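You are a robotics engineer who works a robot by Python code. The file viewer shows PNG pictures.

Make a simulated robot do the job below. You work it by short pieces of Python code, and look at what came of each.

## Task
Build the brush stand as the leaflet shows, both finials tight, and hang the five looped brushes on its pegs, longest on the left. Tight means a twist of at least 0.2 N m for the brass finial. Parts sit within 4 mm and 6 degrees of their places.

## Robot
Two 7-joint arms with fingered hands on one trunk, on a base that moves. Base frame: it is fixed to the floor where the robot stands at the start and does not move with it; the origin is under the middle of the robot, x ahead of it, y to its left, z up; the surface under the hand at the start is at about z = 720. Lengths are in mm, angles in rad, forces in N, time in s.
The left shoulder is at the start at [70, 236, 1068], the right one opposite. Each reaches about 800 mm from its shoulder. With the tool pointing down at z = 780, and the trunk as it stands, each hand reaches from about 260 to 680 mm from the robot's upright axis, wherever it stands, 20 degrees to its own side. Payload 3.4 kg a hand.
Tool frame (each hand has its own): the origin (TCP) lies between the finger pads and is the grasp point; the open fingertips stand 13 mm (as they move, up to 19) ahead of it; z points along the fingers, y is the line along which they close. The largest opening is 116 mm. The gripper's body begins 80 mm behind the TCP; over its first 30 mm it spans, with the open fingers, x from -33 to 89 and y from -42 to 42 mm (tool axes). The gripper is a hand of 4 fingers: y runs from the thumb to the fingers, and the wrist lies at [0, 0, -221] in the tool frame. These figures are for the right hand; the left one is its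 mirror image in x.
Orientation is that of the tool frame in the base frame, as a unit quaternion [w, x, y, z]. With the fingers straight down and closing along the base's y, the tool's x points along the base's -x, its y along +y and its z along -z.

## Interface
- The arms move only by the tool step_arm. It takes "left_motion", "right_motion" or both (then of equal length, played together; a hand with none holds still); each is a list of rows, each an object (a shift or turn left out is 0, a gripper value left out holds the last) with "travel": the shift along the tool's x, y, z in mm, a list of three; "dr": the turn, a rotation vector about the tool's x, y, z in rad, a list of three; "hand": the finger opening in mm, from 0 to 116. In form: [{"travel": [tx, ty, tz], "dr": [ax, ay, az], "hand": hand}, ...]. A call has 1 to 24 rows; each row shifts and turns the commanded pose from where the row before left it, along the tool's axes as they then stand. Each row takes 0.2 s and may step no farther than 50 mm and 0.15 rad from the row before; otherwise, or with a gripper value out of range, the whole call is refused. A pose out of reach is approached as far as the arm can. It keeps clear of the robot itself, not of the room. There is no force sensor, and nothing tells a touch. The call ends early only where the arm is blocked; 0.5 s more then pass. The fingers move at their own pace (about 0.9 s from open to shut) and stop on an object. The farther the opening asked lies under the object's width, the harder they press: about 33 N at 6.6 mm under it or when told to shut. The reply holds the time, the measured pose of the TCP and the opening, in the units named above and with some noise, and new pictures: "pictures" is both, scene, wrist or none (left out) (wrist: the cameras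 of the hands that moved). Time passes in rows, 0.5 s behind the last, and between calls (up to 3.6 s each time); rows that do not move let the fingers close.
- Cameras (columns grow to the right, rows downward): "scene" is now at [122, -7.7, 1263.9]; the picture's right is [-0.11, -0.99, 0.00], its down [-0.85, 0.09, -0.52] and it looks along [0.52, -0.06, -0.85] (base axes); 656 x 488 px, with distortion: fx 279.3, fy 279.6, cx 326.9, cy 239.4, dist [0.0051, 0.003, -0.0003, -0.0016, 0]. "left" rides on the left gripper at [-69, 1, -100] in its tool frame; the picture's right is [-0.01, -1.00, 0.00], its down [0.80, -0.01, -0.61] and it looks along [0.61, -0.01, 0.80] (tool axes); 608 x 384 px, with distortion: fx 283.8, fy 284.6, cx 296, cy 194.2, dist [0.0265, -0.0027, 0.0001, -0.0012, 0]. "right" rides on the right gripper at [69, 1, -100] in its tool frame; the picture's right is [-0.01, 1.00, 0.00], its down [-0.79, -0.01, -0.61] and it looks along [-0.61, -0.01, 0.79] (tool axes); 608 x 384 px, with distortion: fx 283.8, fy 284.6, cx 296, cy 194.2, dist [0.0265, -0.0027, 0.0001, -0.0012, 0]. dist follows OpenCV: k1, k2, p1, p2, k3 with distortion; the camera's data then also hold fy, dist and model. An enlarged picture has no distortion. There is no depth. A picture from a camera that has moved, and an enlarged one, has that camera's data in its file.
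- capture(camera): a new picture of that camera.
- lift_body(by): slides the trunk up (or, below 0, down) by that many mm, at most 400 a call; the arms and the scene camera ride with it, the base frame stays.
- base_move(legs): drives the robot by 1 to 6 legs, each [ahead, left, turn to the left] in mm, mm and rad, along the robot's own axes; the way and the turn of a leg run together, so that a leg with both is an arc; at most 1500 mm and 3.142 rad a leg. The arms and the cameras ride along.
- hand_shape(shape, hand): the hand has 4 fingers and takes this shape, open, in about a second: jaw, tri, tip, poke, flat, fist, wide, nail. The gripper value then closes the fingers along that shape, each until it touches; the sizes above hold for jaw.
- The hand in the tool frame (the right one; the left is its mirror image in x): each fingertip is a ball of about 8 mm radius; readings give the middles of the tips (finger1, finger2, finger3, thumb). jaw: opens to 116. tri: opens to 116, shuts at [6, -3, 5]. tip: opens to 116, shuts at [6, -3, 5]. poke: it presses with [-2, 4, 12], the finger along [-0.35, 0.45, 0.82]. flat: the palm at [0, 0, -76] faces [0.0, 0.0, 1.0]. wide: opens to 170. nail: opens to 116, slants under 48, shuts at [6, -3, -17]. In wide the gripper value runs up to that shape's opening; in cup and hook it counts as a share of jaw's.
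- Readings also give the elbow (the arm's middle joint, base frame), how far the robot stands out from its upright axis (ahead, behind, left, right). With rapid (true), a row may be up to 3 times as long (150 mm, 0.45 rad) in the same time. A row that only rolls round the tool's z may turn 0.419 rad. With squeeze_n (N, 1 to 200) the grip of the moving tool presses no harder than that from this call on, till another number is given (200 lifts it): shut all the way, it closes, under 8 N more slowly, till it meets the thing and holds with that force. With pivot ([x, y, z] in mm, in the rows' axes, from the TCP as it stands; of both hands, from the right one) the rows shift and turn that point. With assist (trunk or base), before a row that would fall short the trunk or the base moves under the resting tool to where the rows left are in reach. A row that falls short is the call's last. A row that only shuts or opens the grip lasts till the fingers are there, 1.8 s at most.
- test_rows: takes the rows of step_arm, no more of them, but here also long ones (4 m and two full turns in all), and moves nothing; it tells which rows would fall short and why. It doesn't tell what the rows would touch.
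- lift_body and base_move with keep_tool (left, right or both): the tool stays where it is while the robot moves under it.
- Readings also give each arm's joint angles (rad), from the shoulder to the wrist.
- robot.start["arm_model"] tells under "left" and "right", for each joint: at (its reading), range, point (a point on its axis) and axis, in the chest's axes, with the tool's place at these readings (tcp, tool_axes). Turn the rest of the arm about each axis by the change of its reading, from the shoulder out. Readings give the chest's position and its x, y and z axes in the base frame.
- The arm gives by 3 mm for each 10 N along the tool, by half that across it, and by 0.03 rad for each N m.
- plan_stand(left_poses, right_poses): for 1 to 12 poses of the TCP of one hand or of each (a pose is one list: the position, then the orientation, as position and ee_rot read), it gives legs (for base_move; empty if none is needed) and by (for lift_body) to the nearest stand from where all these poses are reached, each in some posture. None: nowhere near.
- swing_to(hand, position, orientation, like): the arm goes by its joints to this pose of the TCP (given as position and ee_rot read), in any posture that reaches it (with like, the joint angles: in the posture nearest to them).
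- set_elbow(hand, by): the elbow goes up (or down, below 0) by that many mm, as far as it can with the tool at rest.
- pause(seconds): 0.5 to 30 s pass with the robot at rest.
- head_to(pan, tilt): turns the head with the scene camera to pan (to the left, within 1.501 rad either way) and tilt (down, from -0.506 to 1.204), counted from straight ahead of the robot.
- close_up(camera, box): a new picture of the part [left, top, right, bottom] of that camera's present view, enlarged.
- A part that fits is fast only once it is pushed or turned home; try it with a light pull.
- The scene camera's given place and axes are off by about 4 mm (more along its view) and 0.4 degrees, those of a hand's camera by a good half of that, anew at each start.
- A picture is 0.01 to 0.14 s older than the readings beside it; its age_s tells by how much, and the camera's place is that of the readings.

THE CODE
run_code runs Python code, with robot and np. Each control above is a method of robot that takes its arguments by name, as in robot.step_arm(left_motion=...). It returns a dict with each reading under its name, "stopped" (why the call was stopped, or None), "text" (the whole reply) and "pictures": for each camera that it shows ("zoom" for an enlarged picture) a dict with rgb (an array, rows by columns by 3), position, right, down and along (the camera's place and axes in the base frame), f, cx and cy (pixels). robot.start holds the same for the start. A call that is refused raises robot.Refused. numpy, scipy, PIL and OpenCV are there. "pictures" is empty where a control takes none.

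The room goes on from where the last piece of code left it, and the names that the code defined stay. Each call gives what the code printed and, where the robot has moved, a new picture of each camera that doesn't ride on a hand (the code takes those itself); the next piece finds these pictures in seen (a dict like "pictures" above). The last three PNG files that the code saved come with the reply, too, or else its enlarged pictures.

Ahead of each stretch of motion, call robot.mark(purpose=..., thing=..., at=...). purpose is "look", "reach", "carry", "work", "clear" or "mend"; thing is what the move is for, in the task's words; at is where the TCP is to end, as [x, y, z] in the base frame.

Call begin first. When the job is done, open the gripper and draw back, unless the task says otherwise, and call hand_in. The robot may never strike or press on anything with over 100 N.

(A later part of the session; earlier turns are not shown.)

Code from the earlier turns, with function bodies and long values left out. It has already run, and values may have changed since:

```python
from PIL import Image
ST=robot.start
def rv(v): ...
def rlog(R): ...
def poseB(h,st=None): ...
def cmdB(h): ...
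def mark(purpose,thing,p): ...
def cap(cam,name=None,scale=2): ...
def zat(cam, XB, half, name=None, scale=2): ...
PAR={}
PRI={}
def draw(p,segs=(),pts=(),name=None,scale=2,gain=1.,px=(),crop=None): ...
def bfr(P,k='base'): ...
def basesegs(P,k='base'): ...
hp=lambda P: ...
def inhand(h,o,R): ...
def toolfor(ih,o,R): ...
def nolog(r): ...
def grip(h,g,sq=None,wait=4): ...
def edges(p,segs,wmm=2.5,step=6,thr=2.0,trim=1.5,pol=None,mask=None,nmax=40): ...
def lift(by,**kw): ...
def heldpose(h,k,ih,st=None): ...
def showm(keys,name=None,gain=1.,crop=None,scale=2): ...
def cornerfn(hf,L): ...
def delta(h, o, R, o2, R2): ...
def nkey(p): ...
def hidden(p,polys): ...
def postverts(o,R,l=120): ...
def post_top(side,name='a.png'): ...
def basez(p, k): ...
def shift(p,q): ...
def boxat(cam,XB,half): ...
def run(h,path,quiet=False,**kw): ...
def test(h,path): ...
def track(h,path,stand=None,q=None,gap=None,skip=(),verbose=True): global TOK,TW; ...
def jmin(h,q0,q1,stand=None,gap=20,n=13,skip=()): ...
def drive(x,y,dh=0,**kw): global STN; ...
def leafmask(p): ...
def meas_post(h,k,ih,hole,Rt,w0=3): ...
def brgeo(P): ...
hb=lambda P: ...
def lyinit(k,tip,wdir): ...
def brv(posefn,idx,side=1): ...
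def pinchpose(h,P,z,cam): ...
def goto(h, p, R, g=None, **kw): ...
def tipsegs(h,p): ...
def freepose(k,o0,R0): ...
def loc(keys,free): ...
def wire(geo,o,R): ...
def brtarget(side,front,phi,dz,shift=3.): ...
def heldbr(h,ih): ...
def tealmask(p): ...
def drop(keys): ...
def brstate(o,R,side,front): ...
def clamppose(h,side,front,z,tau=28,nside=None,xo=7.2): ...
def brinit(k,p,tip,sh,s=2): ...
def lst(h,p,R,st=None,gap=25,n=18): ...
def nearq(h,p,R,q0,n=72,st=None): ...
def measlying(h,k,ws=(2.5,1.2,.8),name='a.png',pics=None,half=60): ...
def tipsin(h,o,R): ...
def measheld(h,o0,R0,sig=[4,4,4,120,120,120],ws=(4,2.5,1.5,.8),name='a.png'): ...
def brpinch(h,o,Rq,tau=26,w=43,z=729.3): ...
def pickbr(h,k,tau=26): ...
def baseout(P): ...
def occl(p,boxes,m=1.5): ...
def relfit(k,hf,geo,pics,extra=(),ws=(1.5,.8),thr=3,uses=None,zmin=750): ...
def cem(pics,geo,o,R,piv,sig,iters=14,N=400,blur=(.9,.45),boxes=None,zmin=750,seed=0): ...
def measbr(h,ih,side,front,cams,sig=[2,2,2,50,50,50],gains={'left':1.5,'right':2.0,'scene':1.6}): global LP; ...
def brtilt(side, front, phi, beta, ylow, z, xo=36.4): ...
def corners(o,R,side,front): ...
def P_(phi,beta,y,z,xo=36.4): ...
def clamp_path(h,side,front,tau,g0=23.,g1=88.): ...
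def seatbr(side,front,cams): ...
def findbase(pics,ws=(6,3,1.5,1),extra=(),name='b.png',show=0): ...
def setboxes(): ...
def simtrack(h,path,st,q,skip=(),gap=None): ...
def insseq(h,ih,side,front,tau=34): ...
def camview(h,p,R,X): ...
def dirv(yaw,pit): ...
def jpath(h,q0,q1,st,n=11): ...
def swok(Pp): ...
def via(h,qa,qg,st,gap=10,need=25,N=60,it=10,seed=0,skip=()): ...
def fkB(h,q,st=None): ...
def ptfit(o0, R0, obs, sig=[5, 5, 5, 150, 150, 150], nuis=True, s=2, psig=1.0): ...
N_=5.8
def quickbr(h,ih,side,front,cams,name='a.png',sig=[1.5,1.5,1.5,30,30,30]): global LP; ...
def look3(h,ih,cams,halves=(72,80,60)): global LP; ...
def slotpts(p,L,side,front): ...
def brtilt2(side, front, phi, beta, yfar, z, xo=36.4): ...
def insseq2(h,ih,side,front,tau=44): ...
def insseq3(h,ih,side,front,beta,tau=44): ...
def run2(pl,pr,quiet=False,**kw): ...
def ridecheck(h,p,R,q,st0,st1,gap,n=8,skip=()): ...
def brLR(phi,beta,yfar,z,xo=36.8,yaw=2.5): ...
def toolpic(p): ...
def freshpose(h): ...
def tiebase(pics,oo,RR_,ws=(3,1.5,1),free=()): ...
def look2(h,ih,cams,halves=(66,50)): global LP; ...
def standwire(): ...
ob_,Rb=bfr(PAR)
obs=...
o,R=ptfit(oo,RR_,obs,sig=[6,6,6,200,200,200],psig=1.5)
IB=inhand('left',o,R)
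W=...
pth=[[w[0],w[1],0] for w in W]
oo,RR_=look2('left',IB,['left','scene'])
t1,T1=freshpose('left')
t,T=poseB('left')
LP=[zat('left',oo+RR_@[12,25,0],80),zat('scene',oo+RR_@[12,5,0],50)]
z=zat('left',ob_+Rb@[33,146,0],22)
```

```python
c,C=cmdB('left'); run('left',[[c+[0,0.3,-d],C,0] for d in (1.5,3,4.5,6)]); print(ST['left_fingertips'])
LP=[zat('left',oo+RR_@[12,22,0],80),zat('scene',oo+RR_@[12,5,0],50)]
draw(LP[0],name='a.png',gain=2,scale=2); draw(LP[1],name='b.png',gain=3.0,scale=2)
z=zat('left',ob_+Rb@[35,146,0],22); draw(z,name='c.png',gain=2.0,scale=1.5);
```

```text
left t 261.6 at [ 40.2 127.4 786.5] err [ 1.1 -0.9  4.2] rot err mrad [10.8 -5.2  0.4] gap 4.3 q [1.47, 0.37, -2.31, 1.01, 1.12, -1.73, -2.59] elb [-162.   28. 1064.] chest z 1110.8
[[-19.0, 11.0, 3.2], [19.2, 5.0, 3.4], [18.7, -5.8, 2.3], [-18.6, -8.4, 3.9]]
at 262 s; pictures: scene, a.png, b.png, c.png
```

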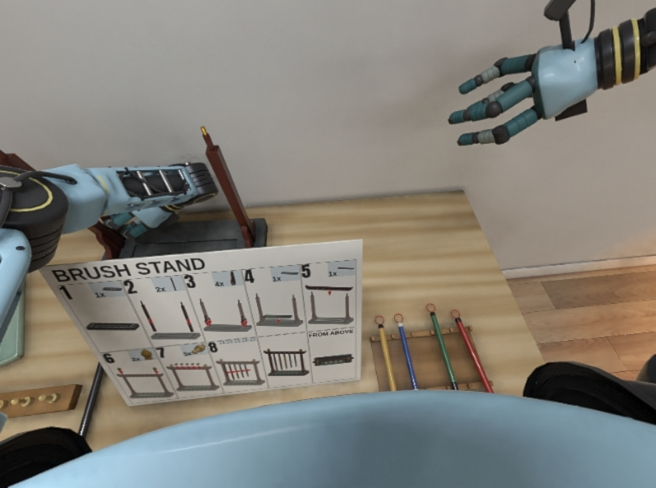

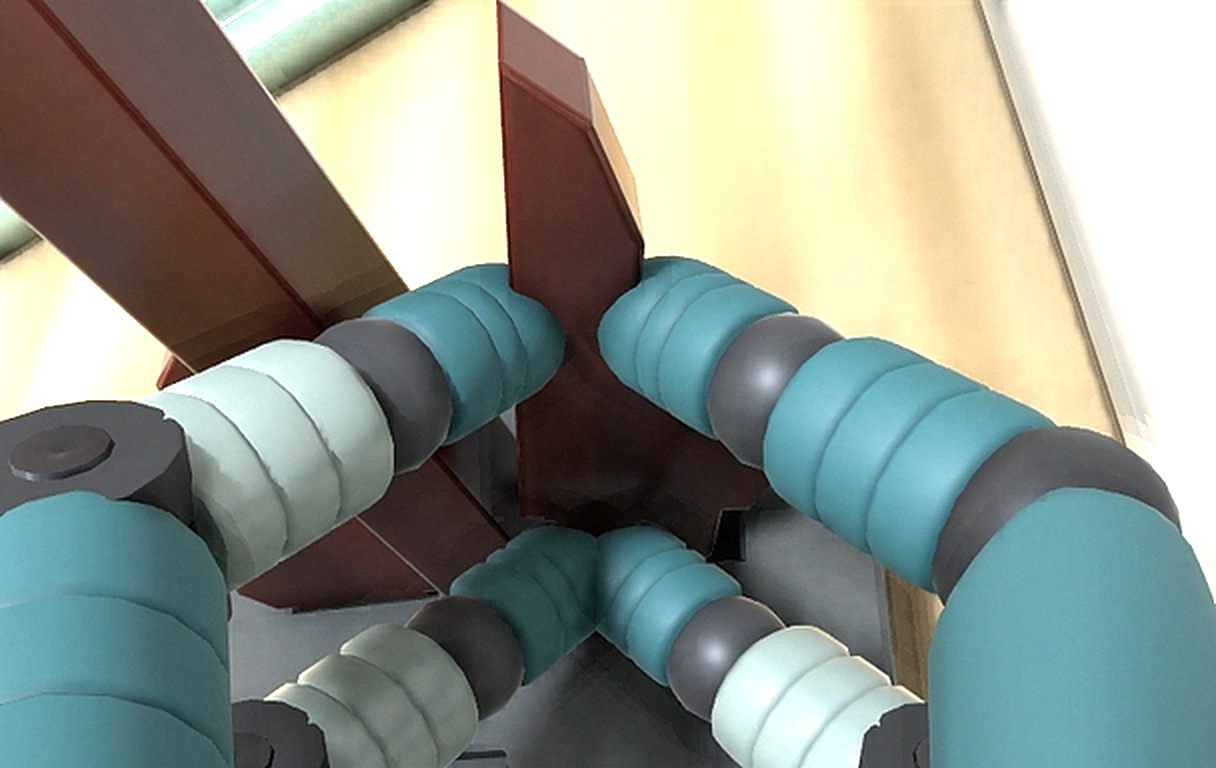

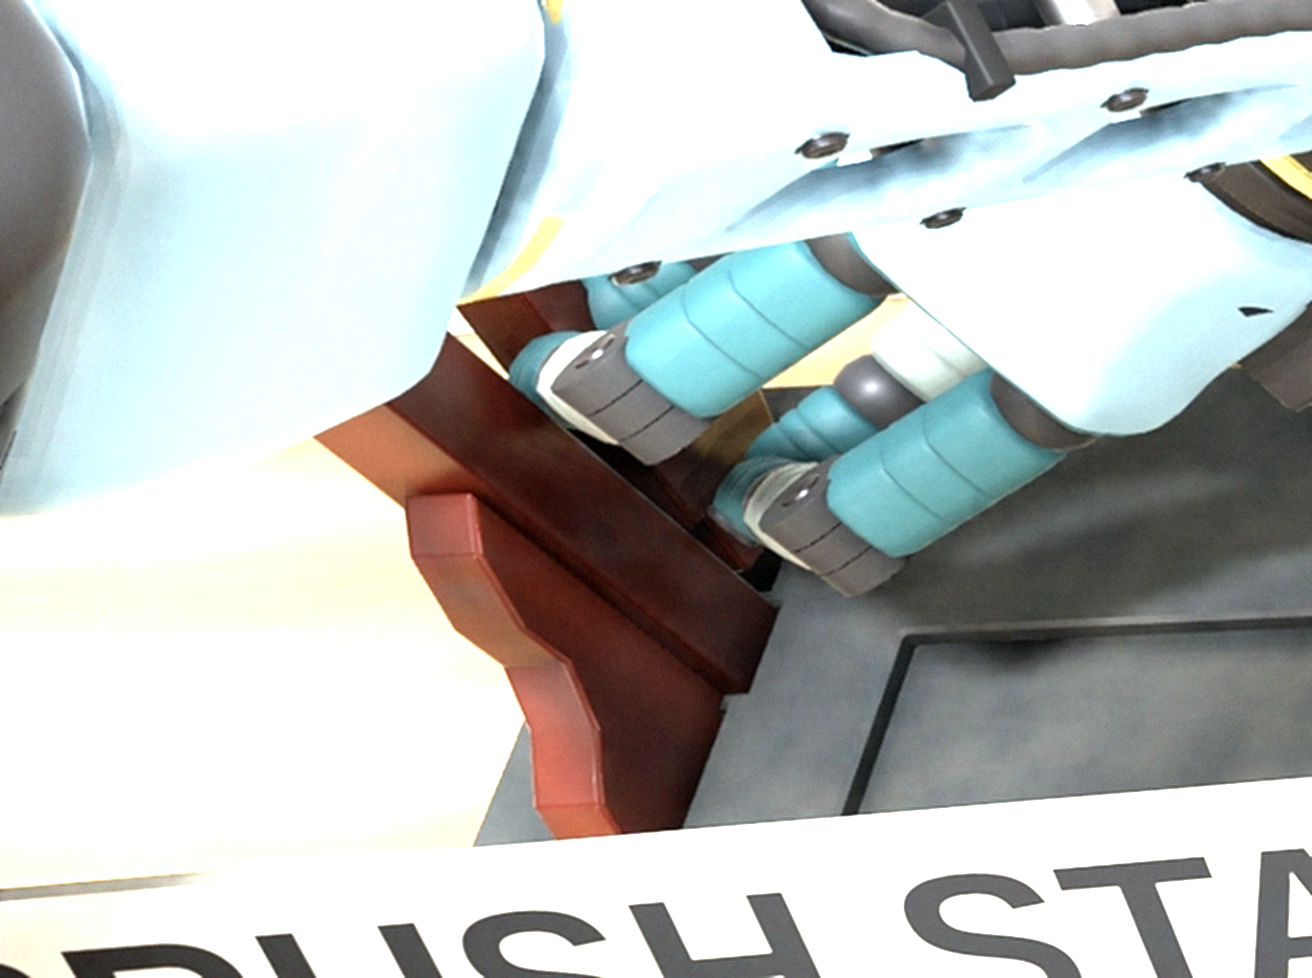

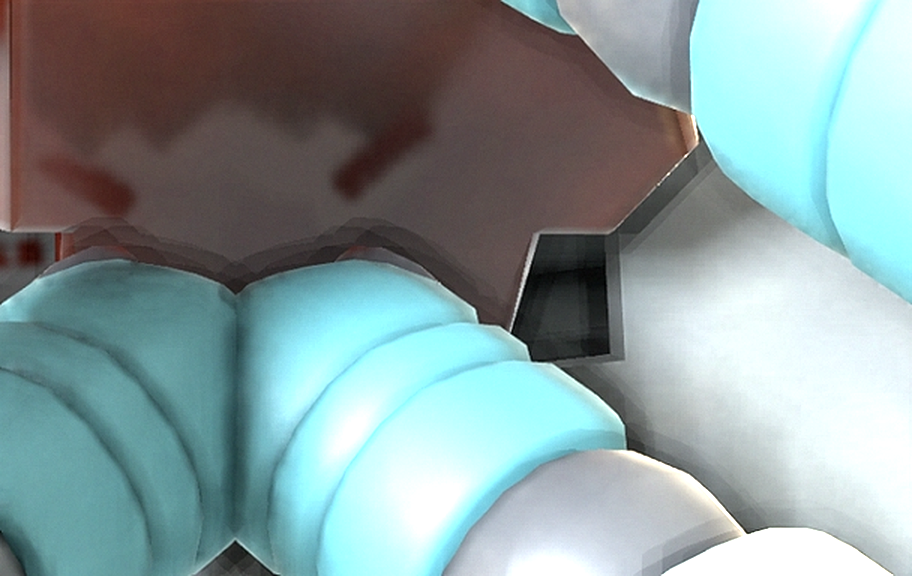

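```python
c,C=cmdB('left'); K=np.array([45.,137,750]); mark('mend','bracket',c+[0,10,10])
pth=[[c+[0,0,2.5],C,0],[c+[0,0,5],C,0]]
for a,dz in ((3,6.3),(6.5,7.3),(10,7.8),(13,8)):
    Q=rv(-Rb[:,0]*np.radians(a)); pth.append([K+Q@(c+[0,0,4]-K)+[0,0,dz-4],Q@C,0])
track('left',pth,skip=('table','base','brLF','brLFt')); print((pth[-1][0]+pth[-1][1]@[0,0,-221]).round()); assert TOK
run('left',pth); print(ST['left_fingertips'])
PAR['base'][:2]+=[3,-3]; PAR['base'][3]-=15; setboxes()
t,T=poseB('left'); oo,RR_=t+T@IB[0]+[0,0,6],T@IB[1]
def rebase(oo,RR_,ws=(5,3,1.5,1)):
    global ob_,Rb
    pw=zat('scene',[0,0,750],200); rw=zat('right',ob_+[0,-150,0],120); lw=zat('left',oo+[0,0,-20],150)
    for p in (pw,rw,lw): PAR[nkey(p)][:]=0
    PRI['base']=(PAR['base'].copy(),np.array([5,5,.2,30.]))
    keys=tiebase([pw,rw,lw],oo,RR_,ws=ws,free=['base']); print(PAR['base'],[PAR[nkey(p)] for p in (pw,rw,lw)]); setboxes(); ob_,Rb=bfr(PAR)
    showm(['r_c0','r_b0'],'c.png',1.7,scale=1.5); drop(keys)
rebase(oo,RR_)
LP=[zat('left',oo+RR_@[12,25,0],72),zat('scene',oo+RR_@[12,5,0],50)]
draw(LP[0],[tuple(s) for s in basesegs(PAR)],name='a.png',gain=2,scale=2); draw(LP[1],name='b.png',gain=2.6,scale=2);
```

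```text
track 6 rows; ik fails [] end q [1.56, 0.53, -2.24, 1.15, 1.19, -1.62, -2.67] {'wall': (8, 'fore', 3), 'leaf': (11, 'fore', 0), 'postL': (3, 'held', 0), 'postR': (46, 'fore', 0)}
[ 62. -38. 925.]
left t 264.1 at [ 40.4 135.6 792.5] err [ 1.1 -1.   1.1] rot err mrad [ 2.   1.1 -1.2] gap 4.1 q [1.57, 0.54, -2.23, 1.17, 1.18, -1.64, -2.67] elb [-174.   67. 1093.] chest z 1109.6
[[-19.0, 11.0, 3.2], [19.2, 5.0, 3.4], [18.7, -5.8, 2.3], [-18.1, -8.9, 4.2]]
[  3.5  -7.7 749.4 -38.4] [array([ 0. , -0.4, -0.1,  1.8, -0.2,  1.4]), array([ 0.3, -0.3, -0. ,  1.4,  1.2,  2. ]), array([-0.5,  0.3,  0.6, -0. , -0.4,  0.2])]
at 265 s; pictures: scene, c.png, a.png, b.png
```

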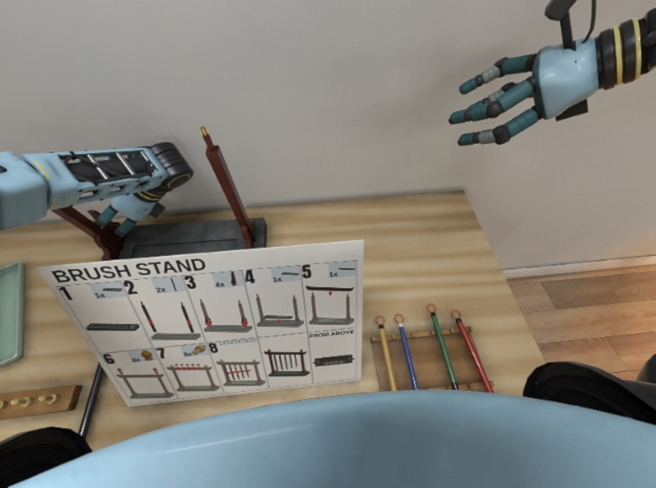

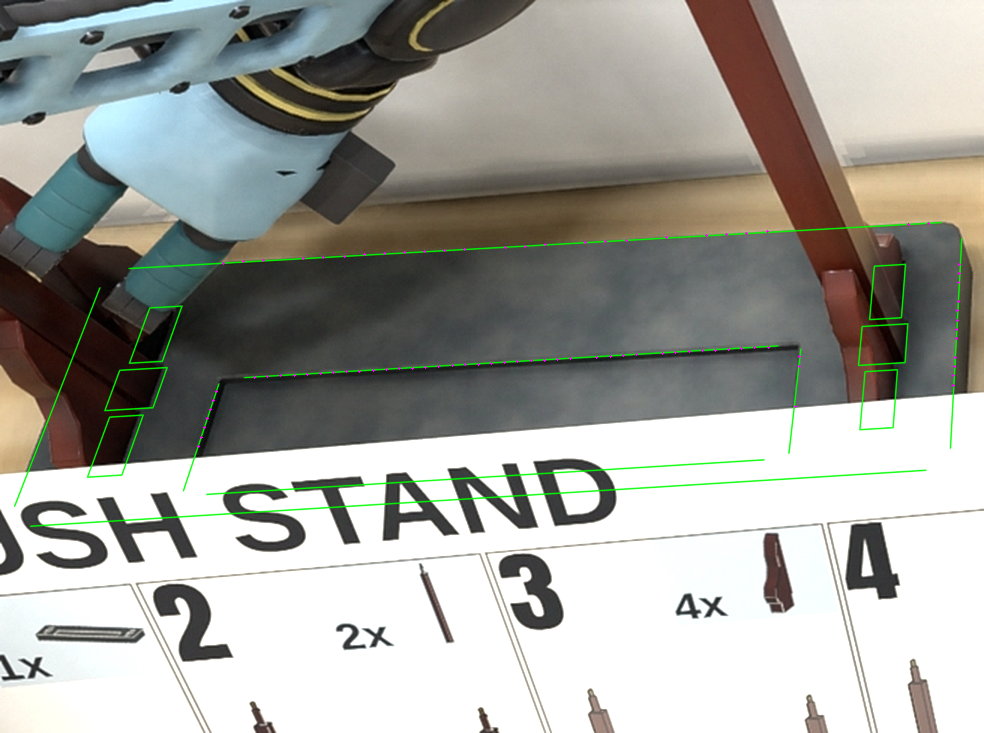

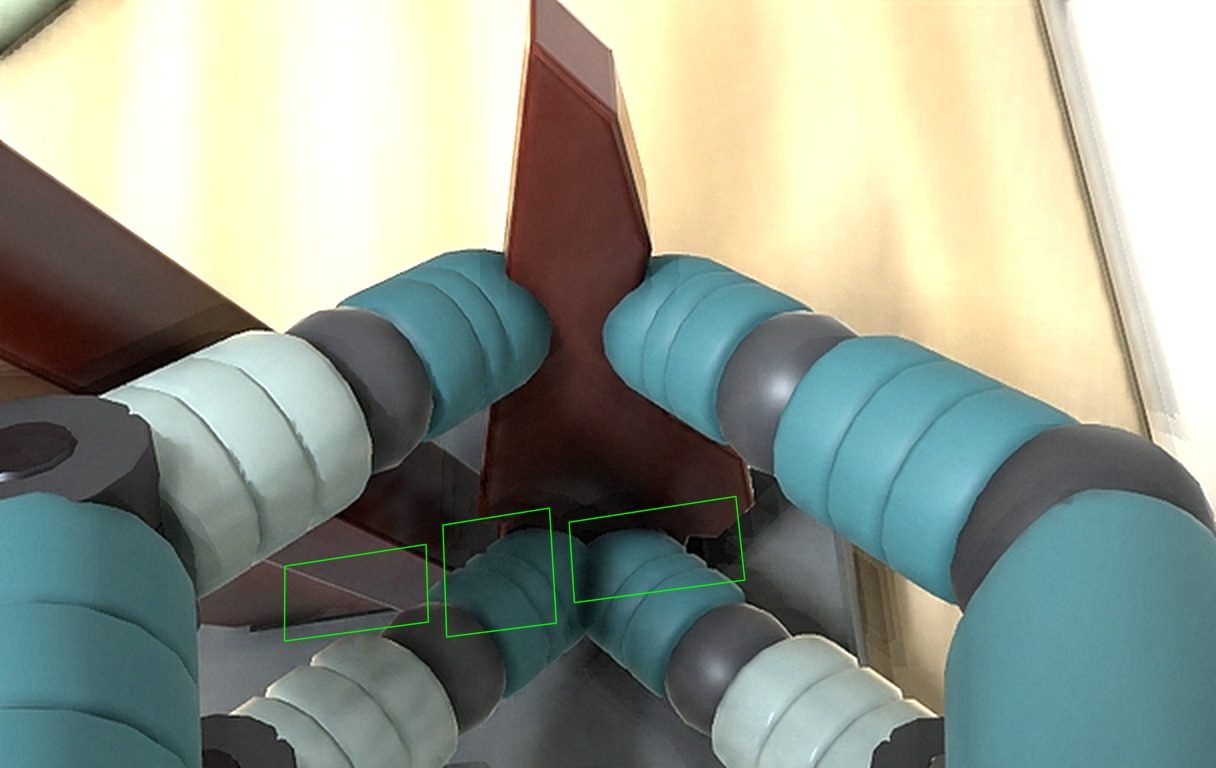

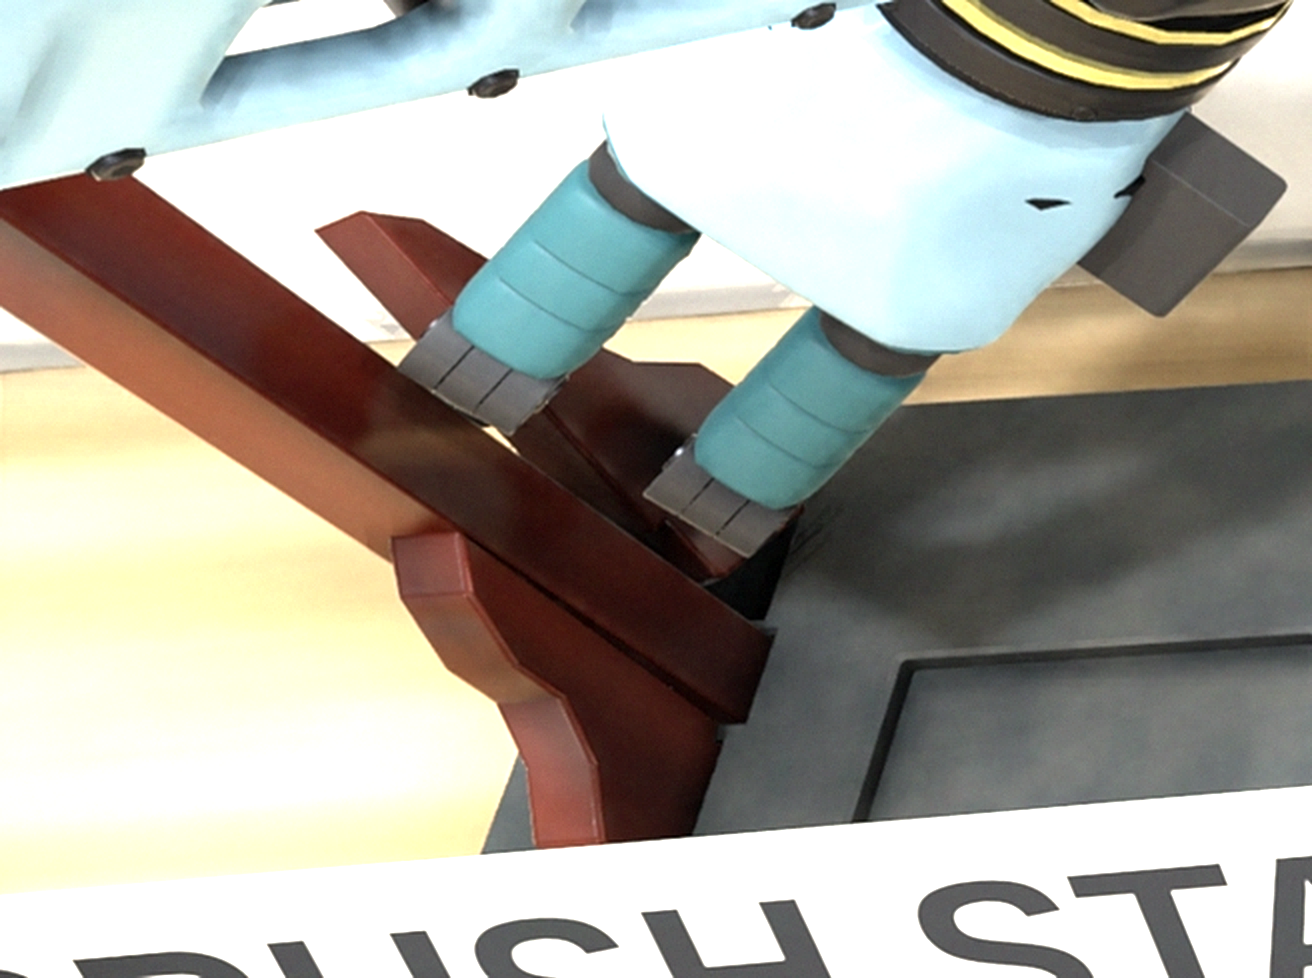

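```python
slotpts(LP[1],[((12.6,6.6),(764,619))],1,False)
obs=[(LP[0],[((0,0,N_),(483,513)),((29.2,0,N_),(690,538)),((33.2,0,N_),(718,538)),((36.2,7.9,N_),(752,505)),((32.3,17.9,N_),(744,461)),((0,67.8,N_),(532,40)),((8.3,61.4,N_),(613,116)),((8.3,61.4,-N_),(610,48)),((14.2,48.3,N_),(651,248))]),
(LP[1],[((0,67.8,-N_),(315,231)),((0,67.8,N_),(359,211)),((8.3,61.4,N_),(423,220)),((21.4,24.6,N_),(631,362)),((32.3,17.9,N_),(699,364)),((3.3,-13.4,N_),(720,582)),((3.2,0,N_),(663,518))])]
o,R=ptfit(oo,RR_,obs,sig=[8,8,8,300,300,300],psig=1.5); brstate(o,R,1,False); corners(o,R,1,False); tipsin('left',o,R)
Image.fromarray(np.hstack([draw(p,wire(brgeo(PAR),o,R)+[tuple(s) for s in basesegs(PAR)],gain=1.9,scale=1.5,crop=[210,0,760,576] if p['cam']!='scene' else [210,80,760,656]) for p in LP])).save('a.png')
n=Rb.T@R[:,2]; print('face normal',n.round(3).tolist(),'true yaw',np.degrees(np.arctan2(n[0],-n[1])),'tilt',np.degrees(np.arcsin(n[2])))
```

```text
slot px res [[13.0, -10.0]]
  -> [[1.0, -14.0]] [ 0.2 -0.2  0.1  1.2  1.8  0.9]
 px res [np.float64(5.6), np.float64(3.1)] k [ -3.3  -5.6   5.3 -34.1 144.2 181.5] [ 0.2  0.5  0.4  7.8  7.1 16.3]
 outer corner [28.1 -3.2  3.3] inner corner [ 5.6 -4.7 16.1] tip [39.2 21.9 85.5] lean 28.2 sideways 19.2 yaw 3.5
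  corner on hand side / far side (out, toward hand, up): [[29.3, 8.9, 4.7], [26.8, -2.4, 1.6]]
  tips in part [[1.0, 35.6, 1.8], [9.8, 0.4, 15.3], [19.9, 2.8, 18.2], [20.6, 37.3, 5.0]]
face normal [0.212, -0.942, 0.259] true yaw 12.695511293287456 tilt 15.037019830873621
at 265 s; pictures: a.png
```

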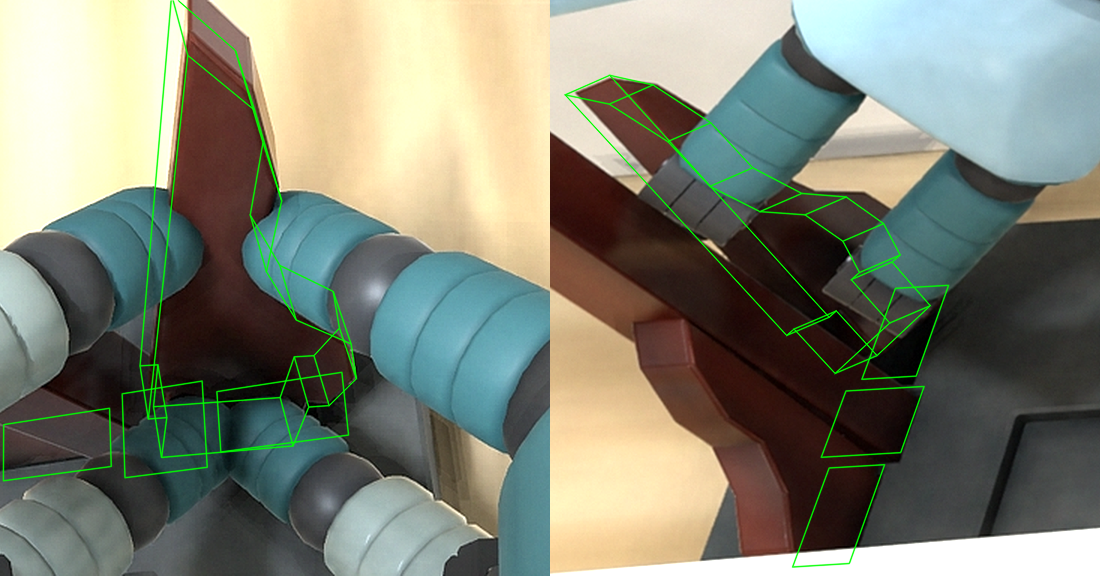

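```python
old=LP
rebase(oo,RR_,ws=(6,3,1.5,1))
LP=[zat('left',oo+RR_@[12,25,0],72),zat('scene',oo+RR_@[12,5,0],50)]
print(shift(old[0],LP[0]),shift(old[1],LP[1]))
draw(LP[0],[tuple(s) for s in basesegs(PAR)]+[tuple(s) for s in baseout(PAR)],name='a.png',gain=2,scale=2); draw(LP[1],[tuple(s) for s in basesegs(PAR)]+[tuple(s) for s in baseout(PAR)],name='b.png',gain=2.6,scale=2);
```

```text
[  4.   -6.8 749.4 -23. ] [array([ 0.1, -0.5, -0. ,  2.7,  0.3,  2.5]), array([ 0.4, -0.3,  0. ,  1.3,  2.1,  2.7]), array([-0.9,  0.1,  0.2, -0.2, -1.3,  0.1])]
(array([-5.4, -2.7], dtype=float32), 0.983) (array([ 0.3, -0.3], dtype=float32), 0.991)
at 270 s; pictures: c.png, a.png, b.png
```

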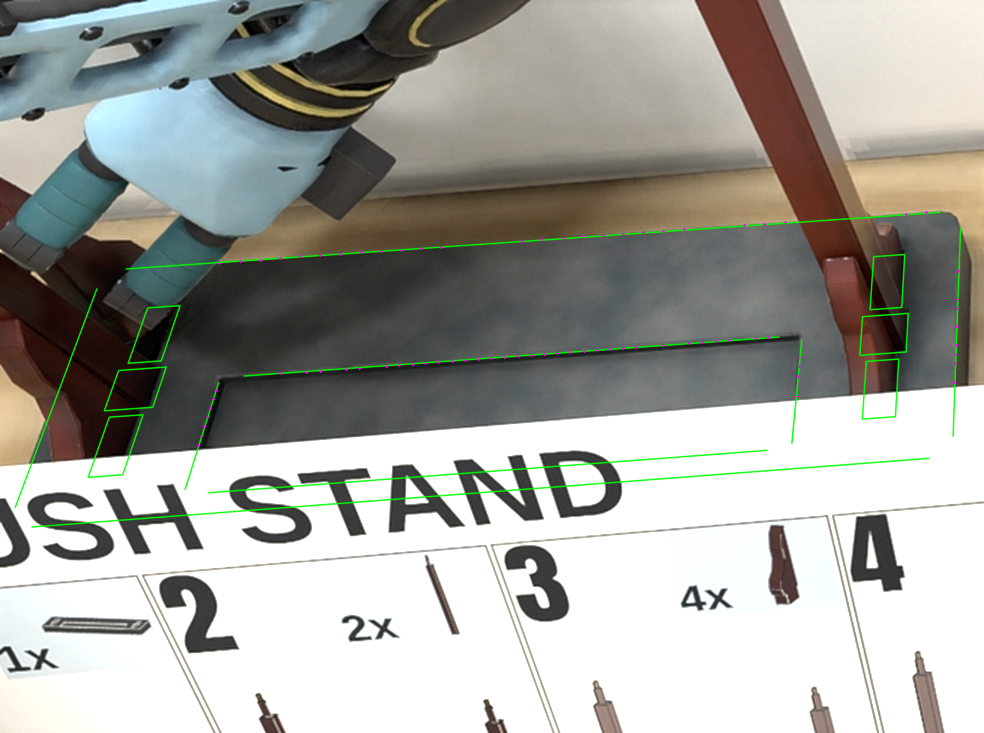

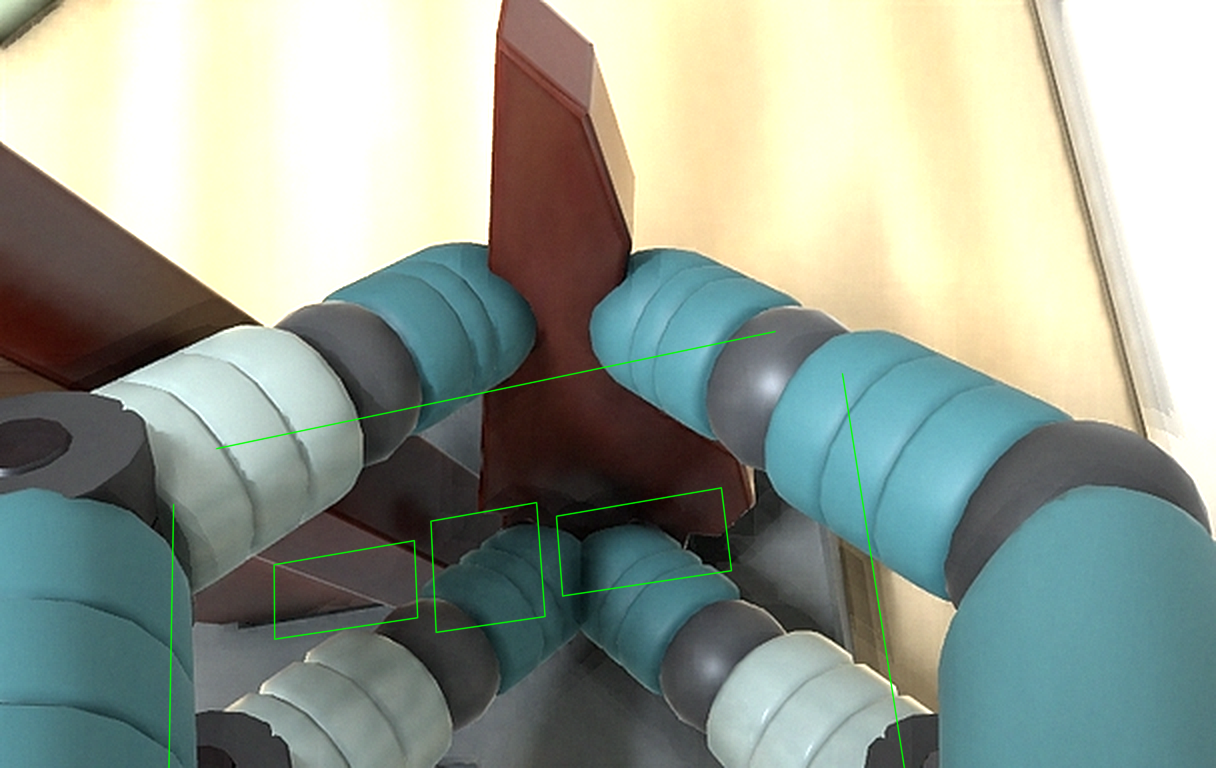

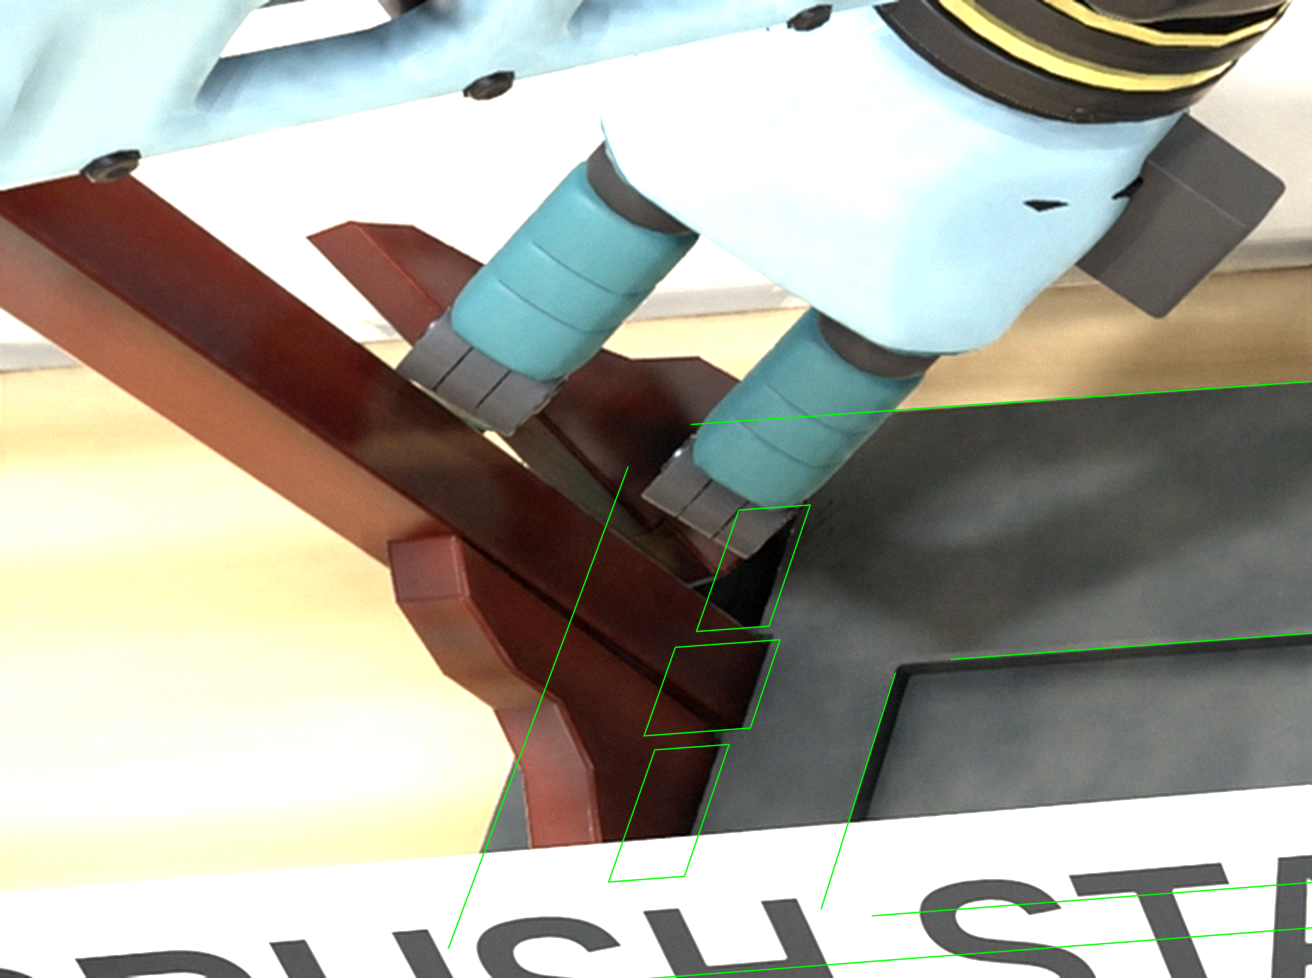

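```python
pw=zat('scene',[0,0,880],260); rw=zat('right',ob_+[0,-150,0],120); lw=cap('left')
for p in (pw,rw,lw): PAR[nkey(p)][:]=0
S=standwire()+[(np.array([112,-700,719.]),np.array([112,y,719.])) for y in (500,)][:0]+[(np.array([112,y,719.]),np.array([112,y+50,719.])) for y in range(-400,400,50)]
draw(pw,S,name='a.png',gain=1.7,scale=2); draw(lw,S,name='b.png',gain=1.6,scale=2); draw(rw,S,name='c.png',gain=1.6,scale=1.5)
t1,T1=freshpose('left'); print(t1,1000*rlog(T1@cmdB('left')[1].T),t1-cmdB('left')[0])
```

```text
[ 38.7 136.4 793.7] [-1.4  1.1 -5.3] [-0.6 -0.3  2.3]
at 275 s; pictures: a.png, b.png, c.png
```

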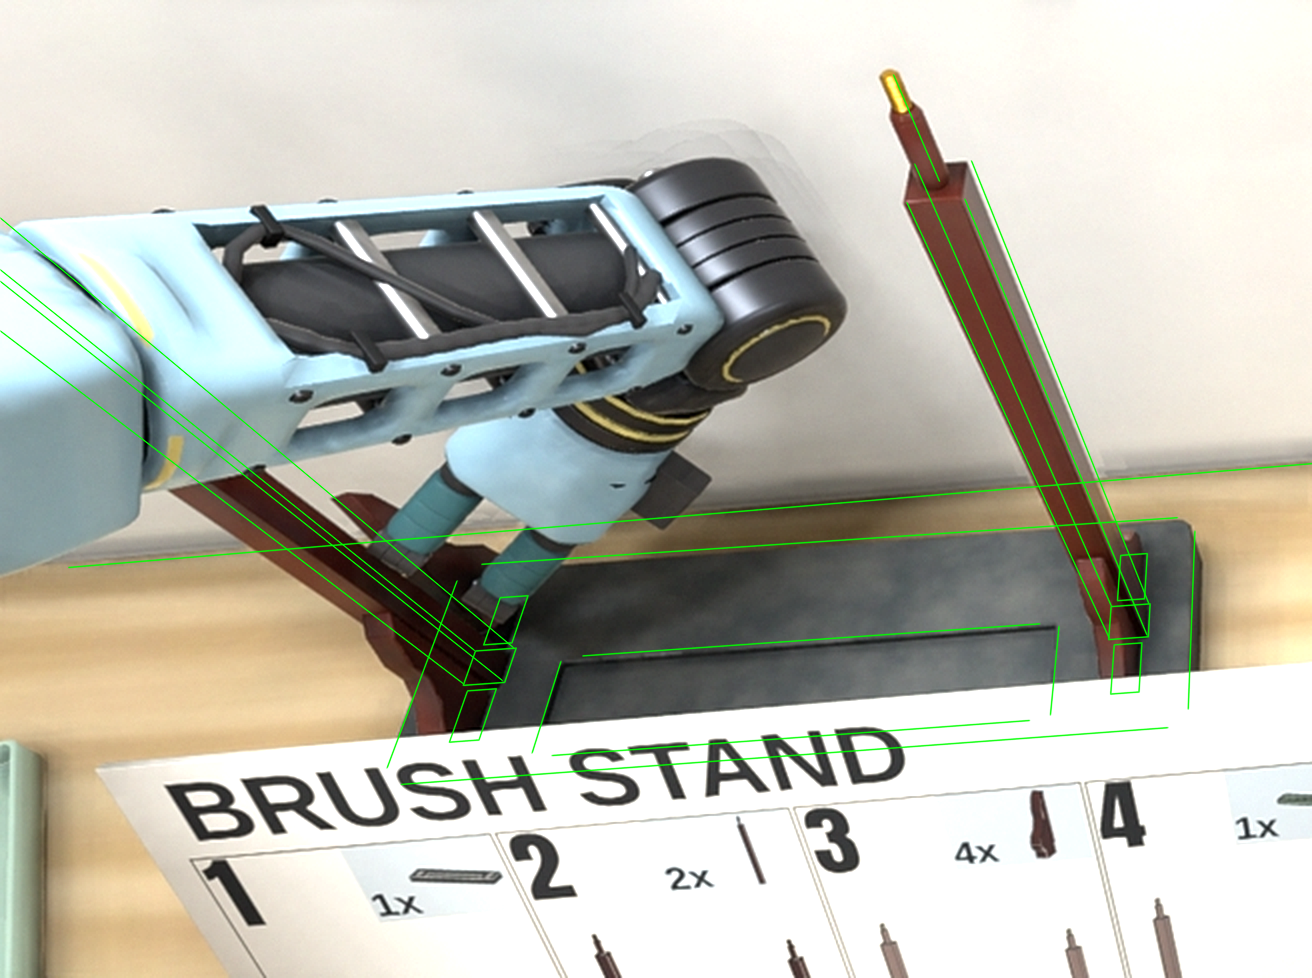

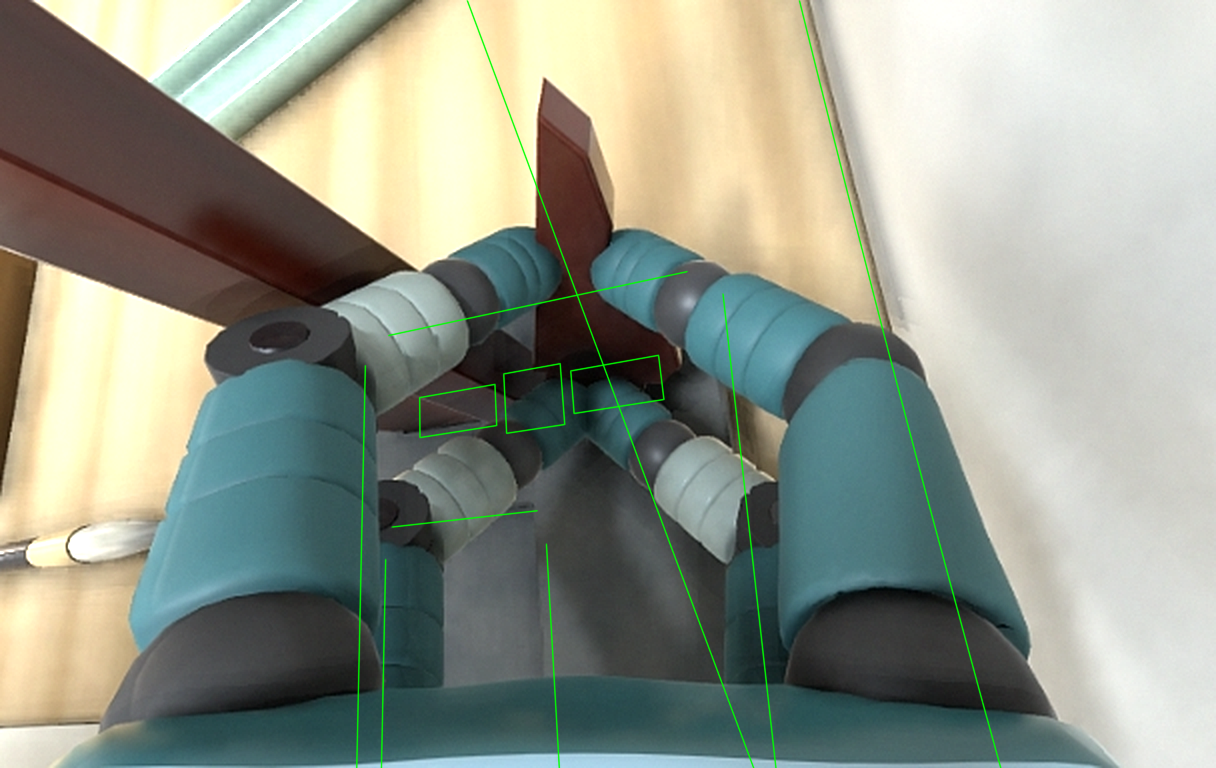

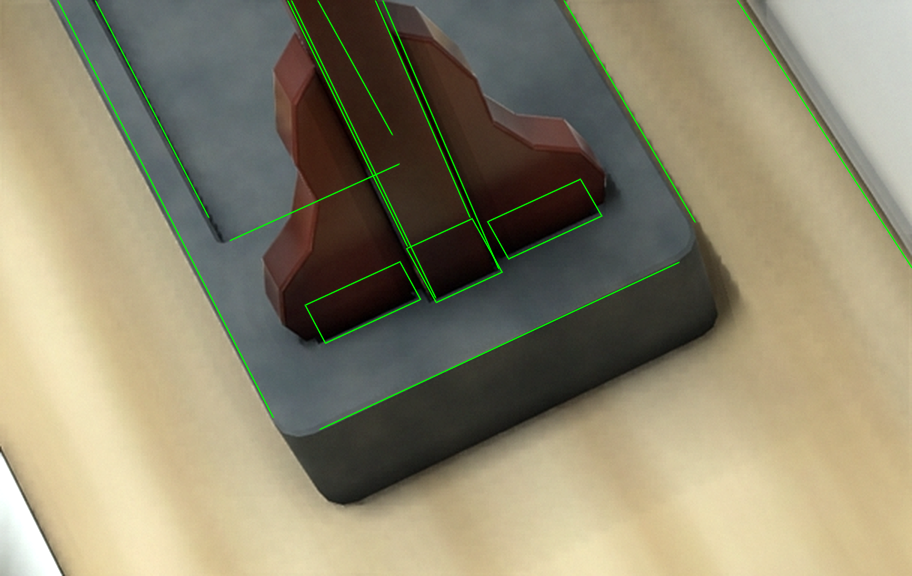

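```python
c,C=cmdB('left'); Kp=c+C@[-19,0,5]; pth=[]
for f in (.3,.65,1):
    Q=rv(-Rb[:,1]*np.radians(6.5*f)); pth.append([Kp+Q@(c-Kp)+np.array([1,0,3.5])*f,Q@C,0])
print((pth[-1][0]+pth[-1][1]@[0,0,-221]).round(),pth[-1][0]-c); track('left',pth,skip=('table','base','brLF','brLFt')); assert TOK
run('left',pth); print(ST['left_fingertips'])
LP=[zat('left',oo+RR_@[12,25,0],72),zat('scene',oo+RR_@[12,5,0],50)]
draw(LP[0],name='a.png',gain=2,scale=2); draw(LP[1],name='b.png',gain=2.6,scale=2); lw=cap('left'); draw(lw,name='c.png',gain=2,scale=2);
```

```text
[ 49. -37. 930.] [ 2.3 -0.   3. ]
  track 3 rows; ik fails [] end q [1.59, 0.58, -2.23, 1.25, 1.13, -1.6, -2.55] {'wall': (12, 'fore', 0), 'leaf': (32, 'fore', 0), 'postL': (3, 'hand', 0)}
left t 279.4 at [ 42.3 137.6 794.8] err [0.7 1.  0.4] rot err mrad [ 0.2  5.5 -1.9] gap 4.6 q [1.6, 0.59, -2.23, 1.27, 1.13, -1.61, -2.55] elb [-179.   81. 1100.] chest z 1109.6
[[-18.5, 12.7, 4.2], [18.0, 5.8, 2.7], [18.7, -5.8, 2.3], [-19.1, -8.3, 3.4]]
at 280 s; pictures: scene, a.png, b.png, c.png
```

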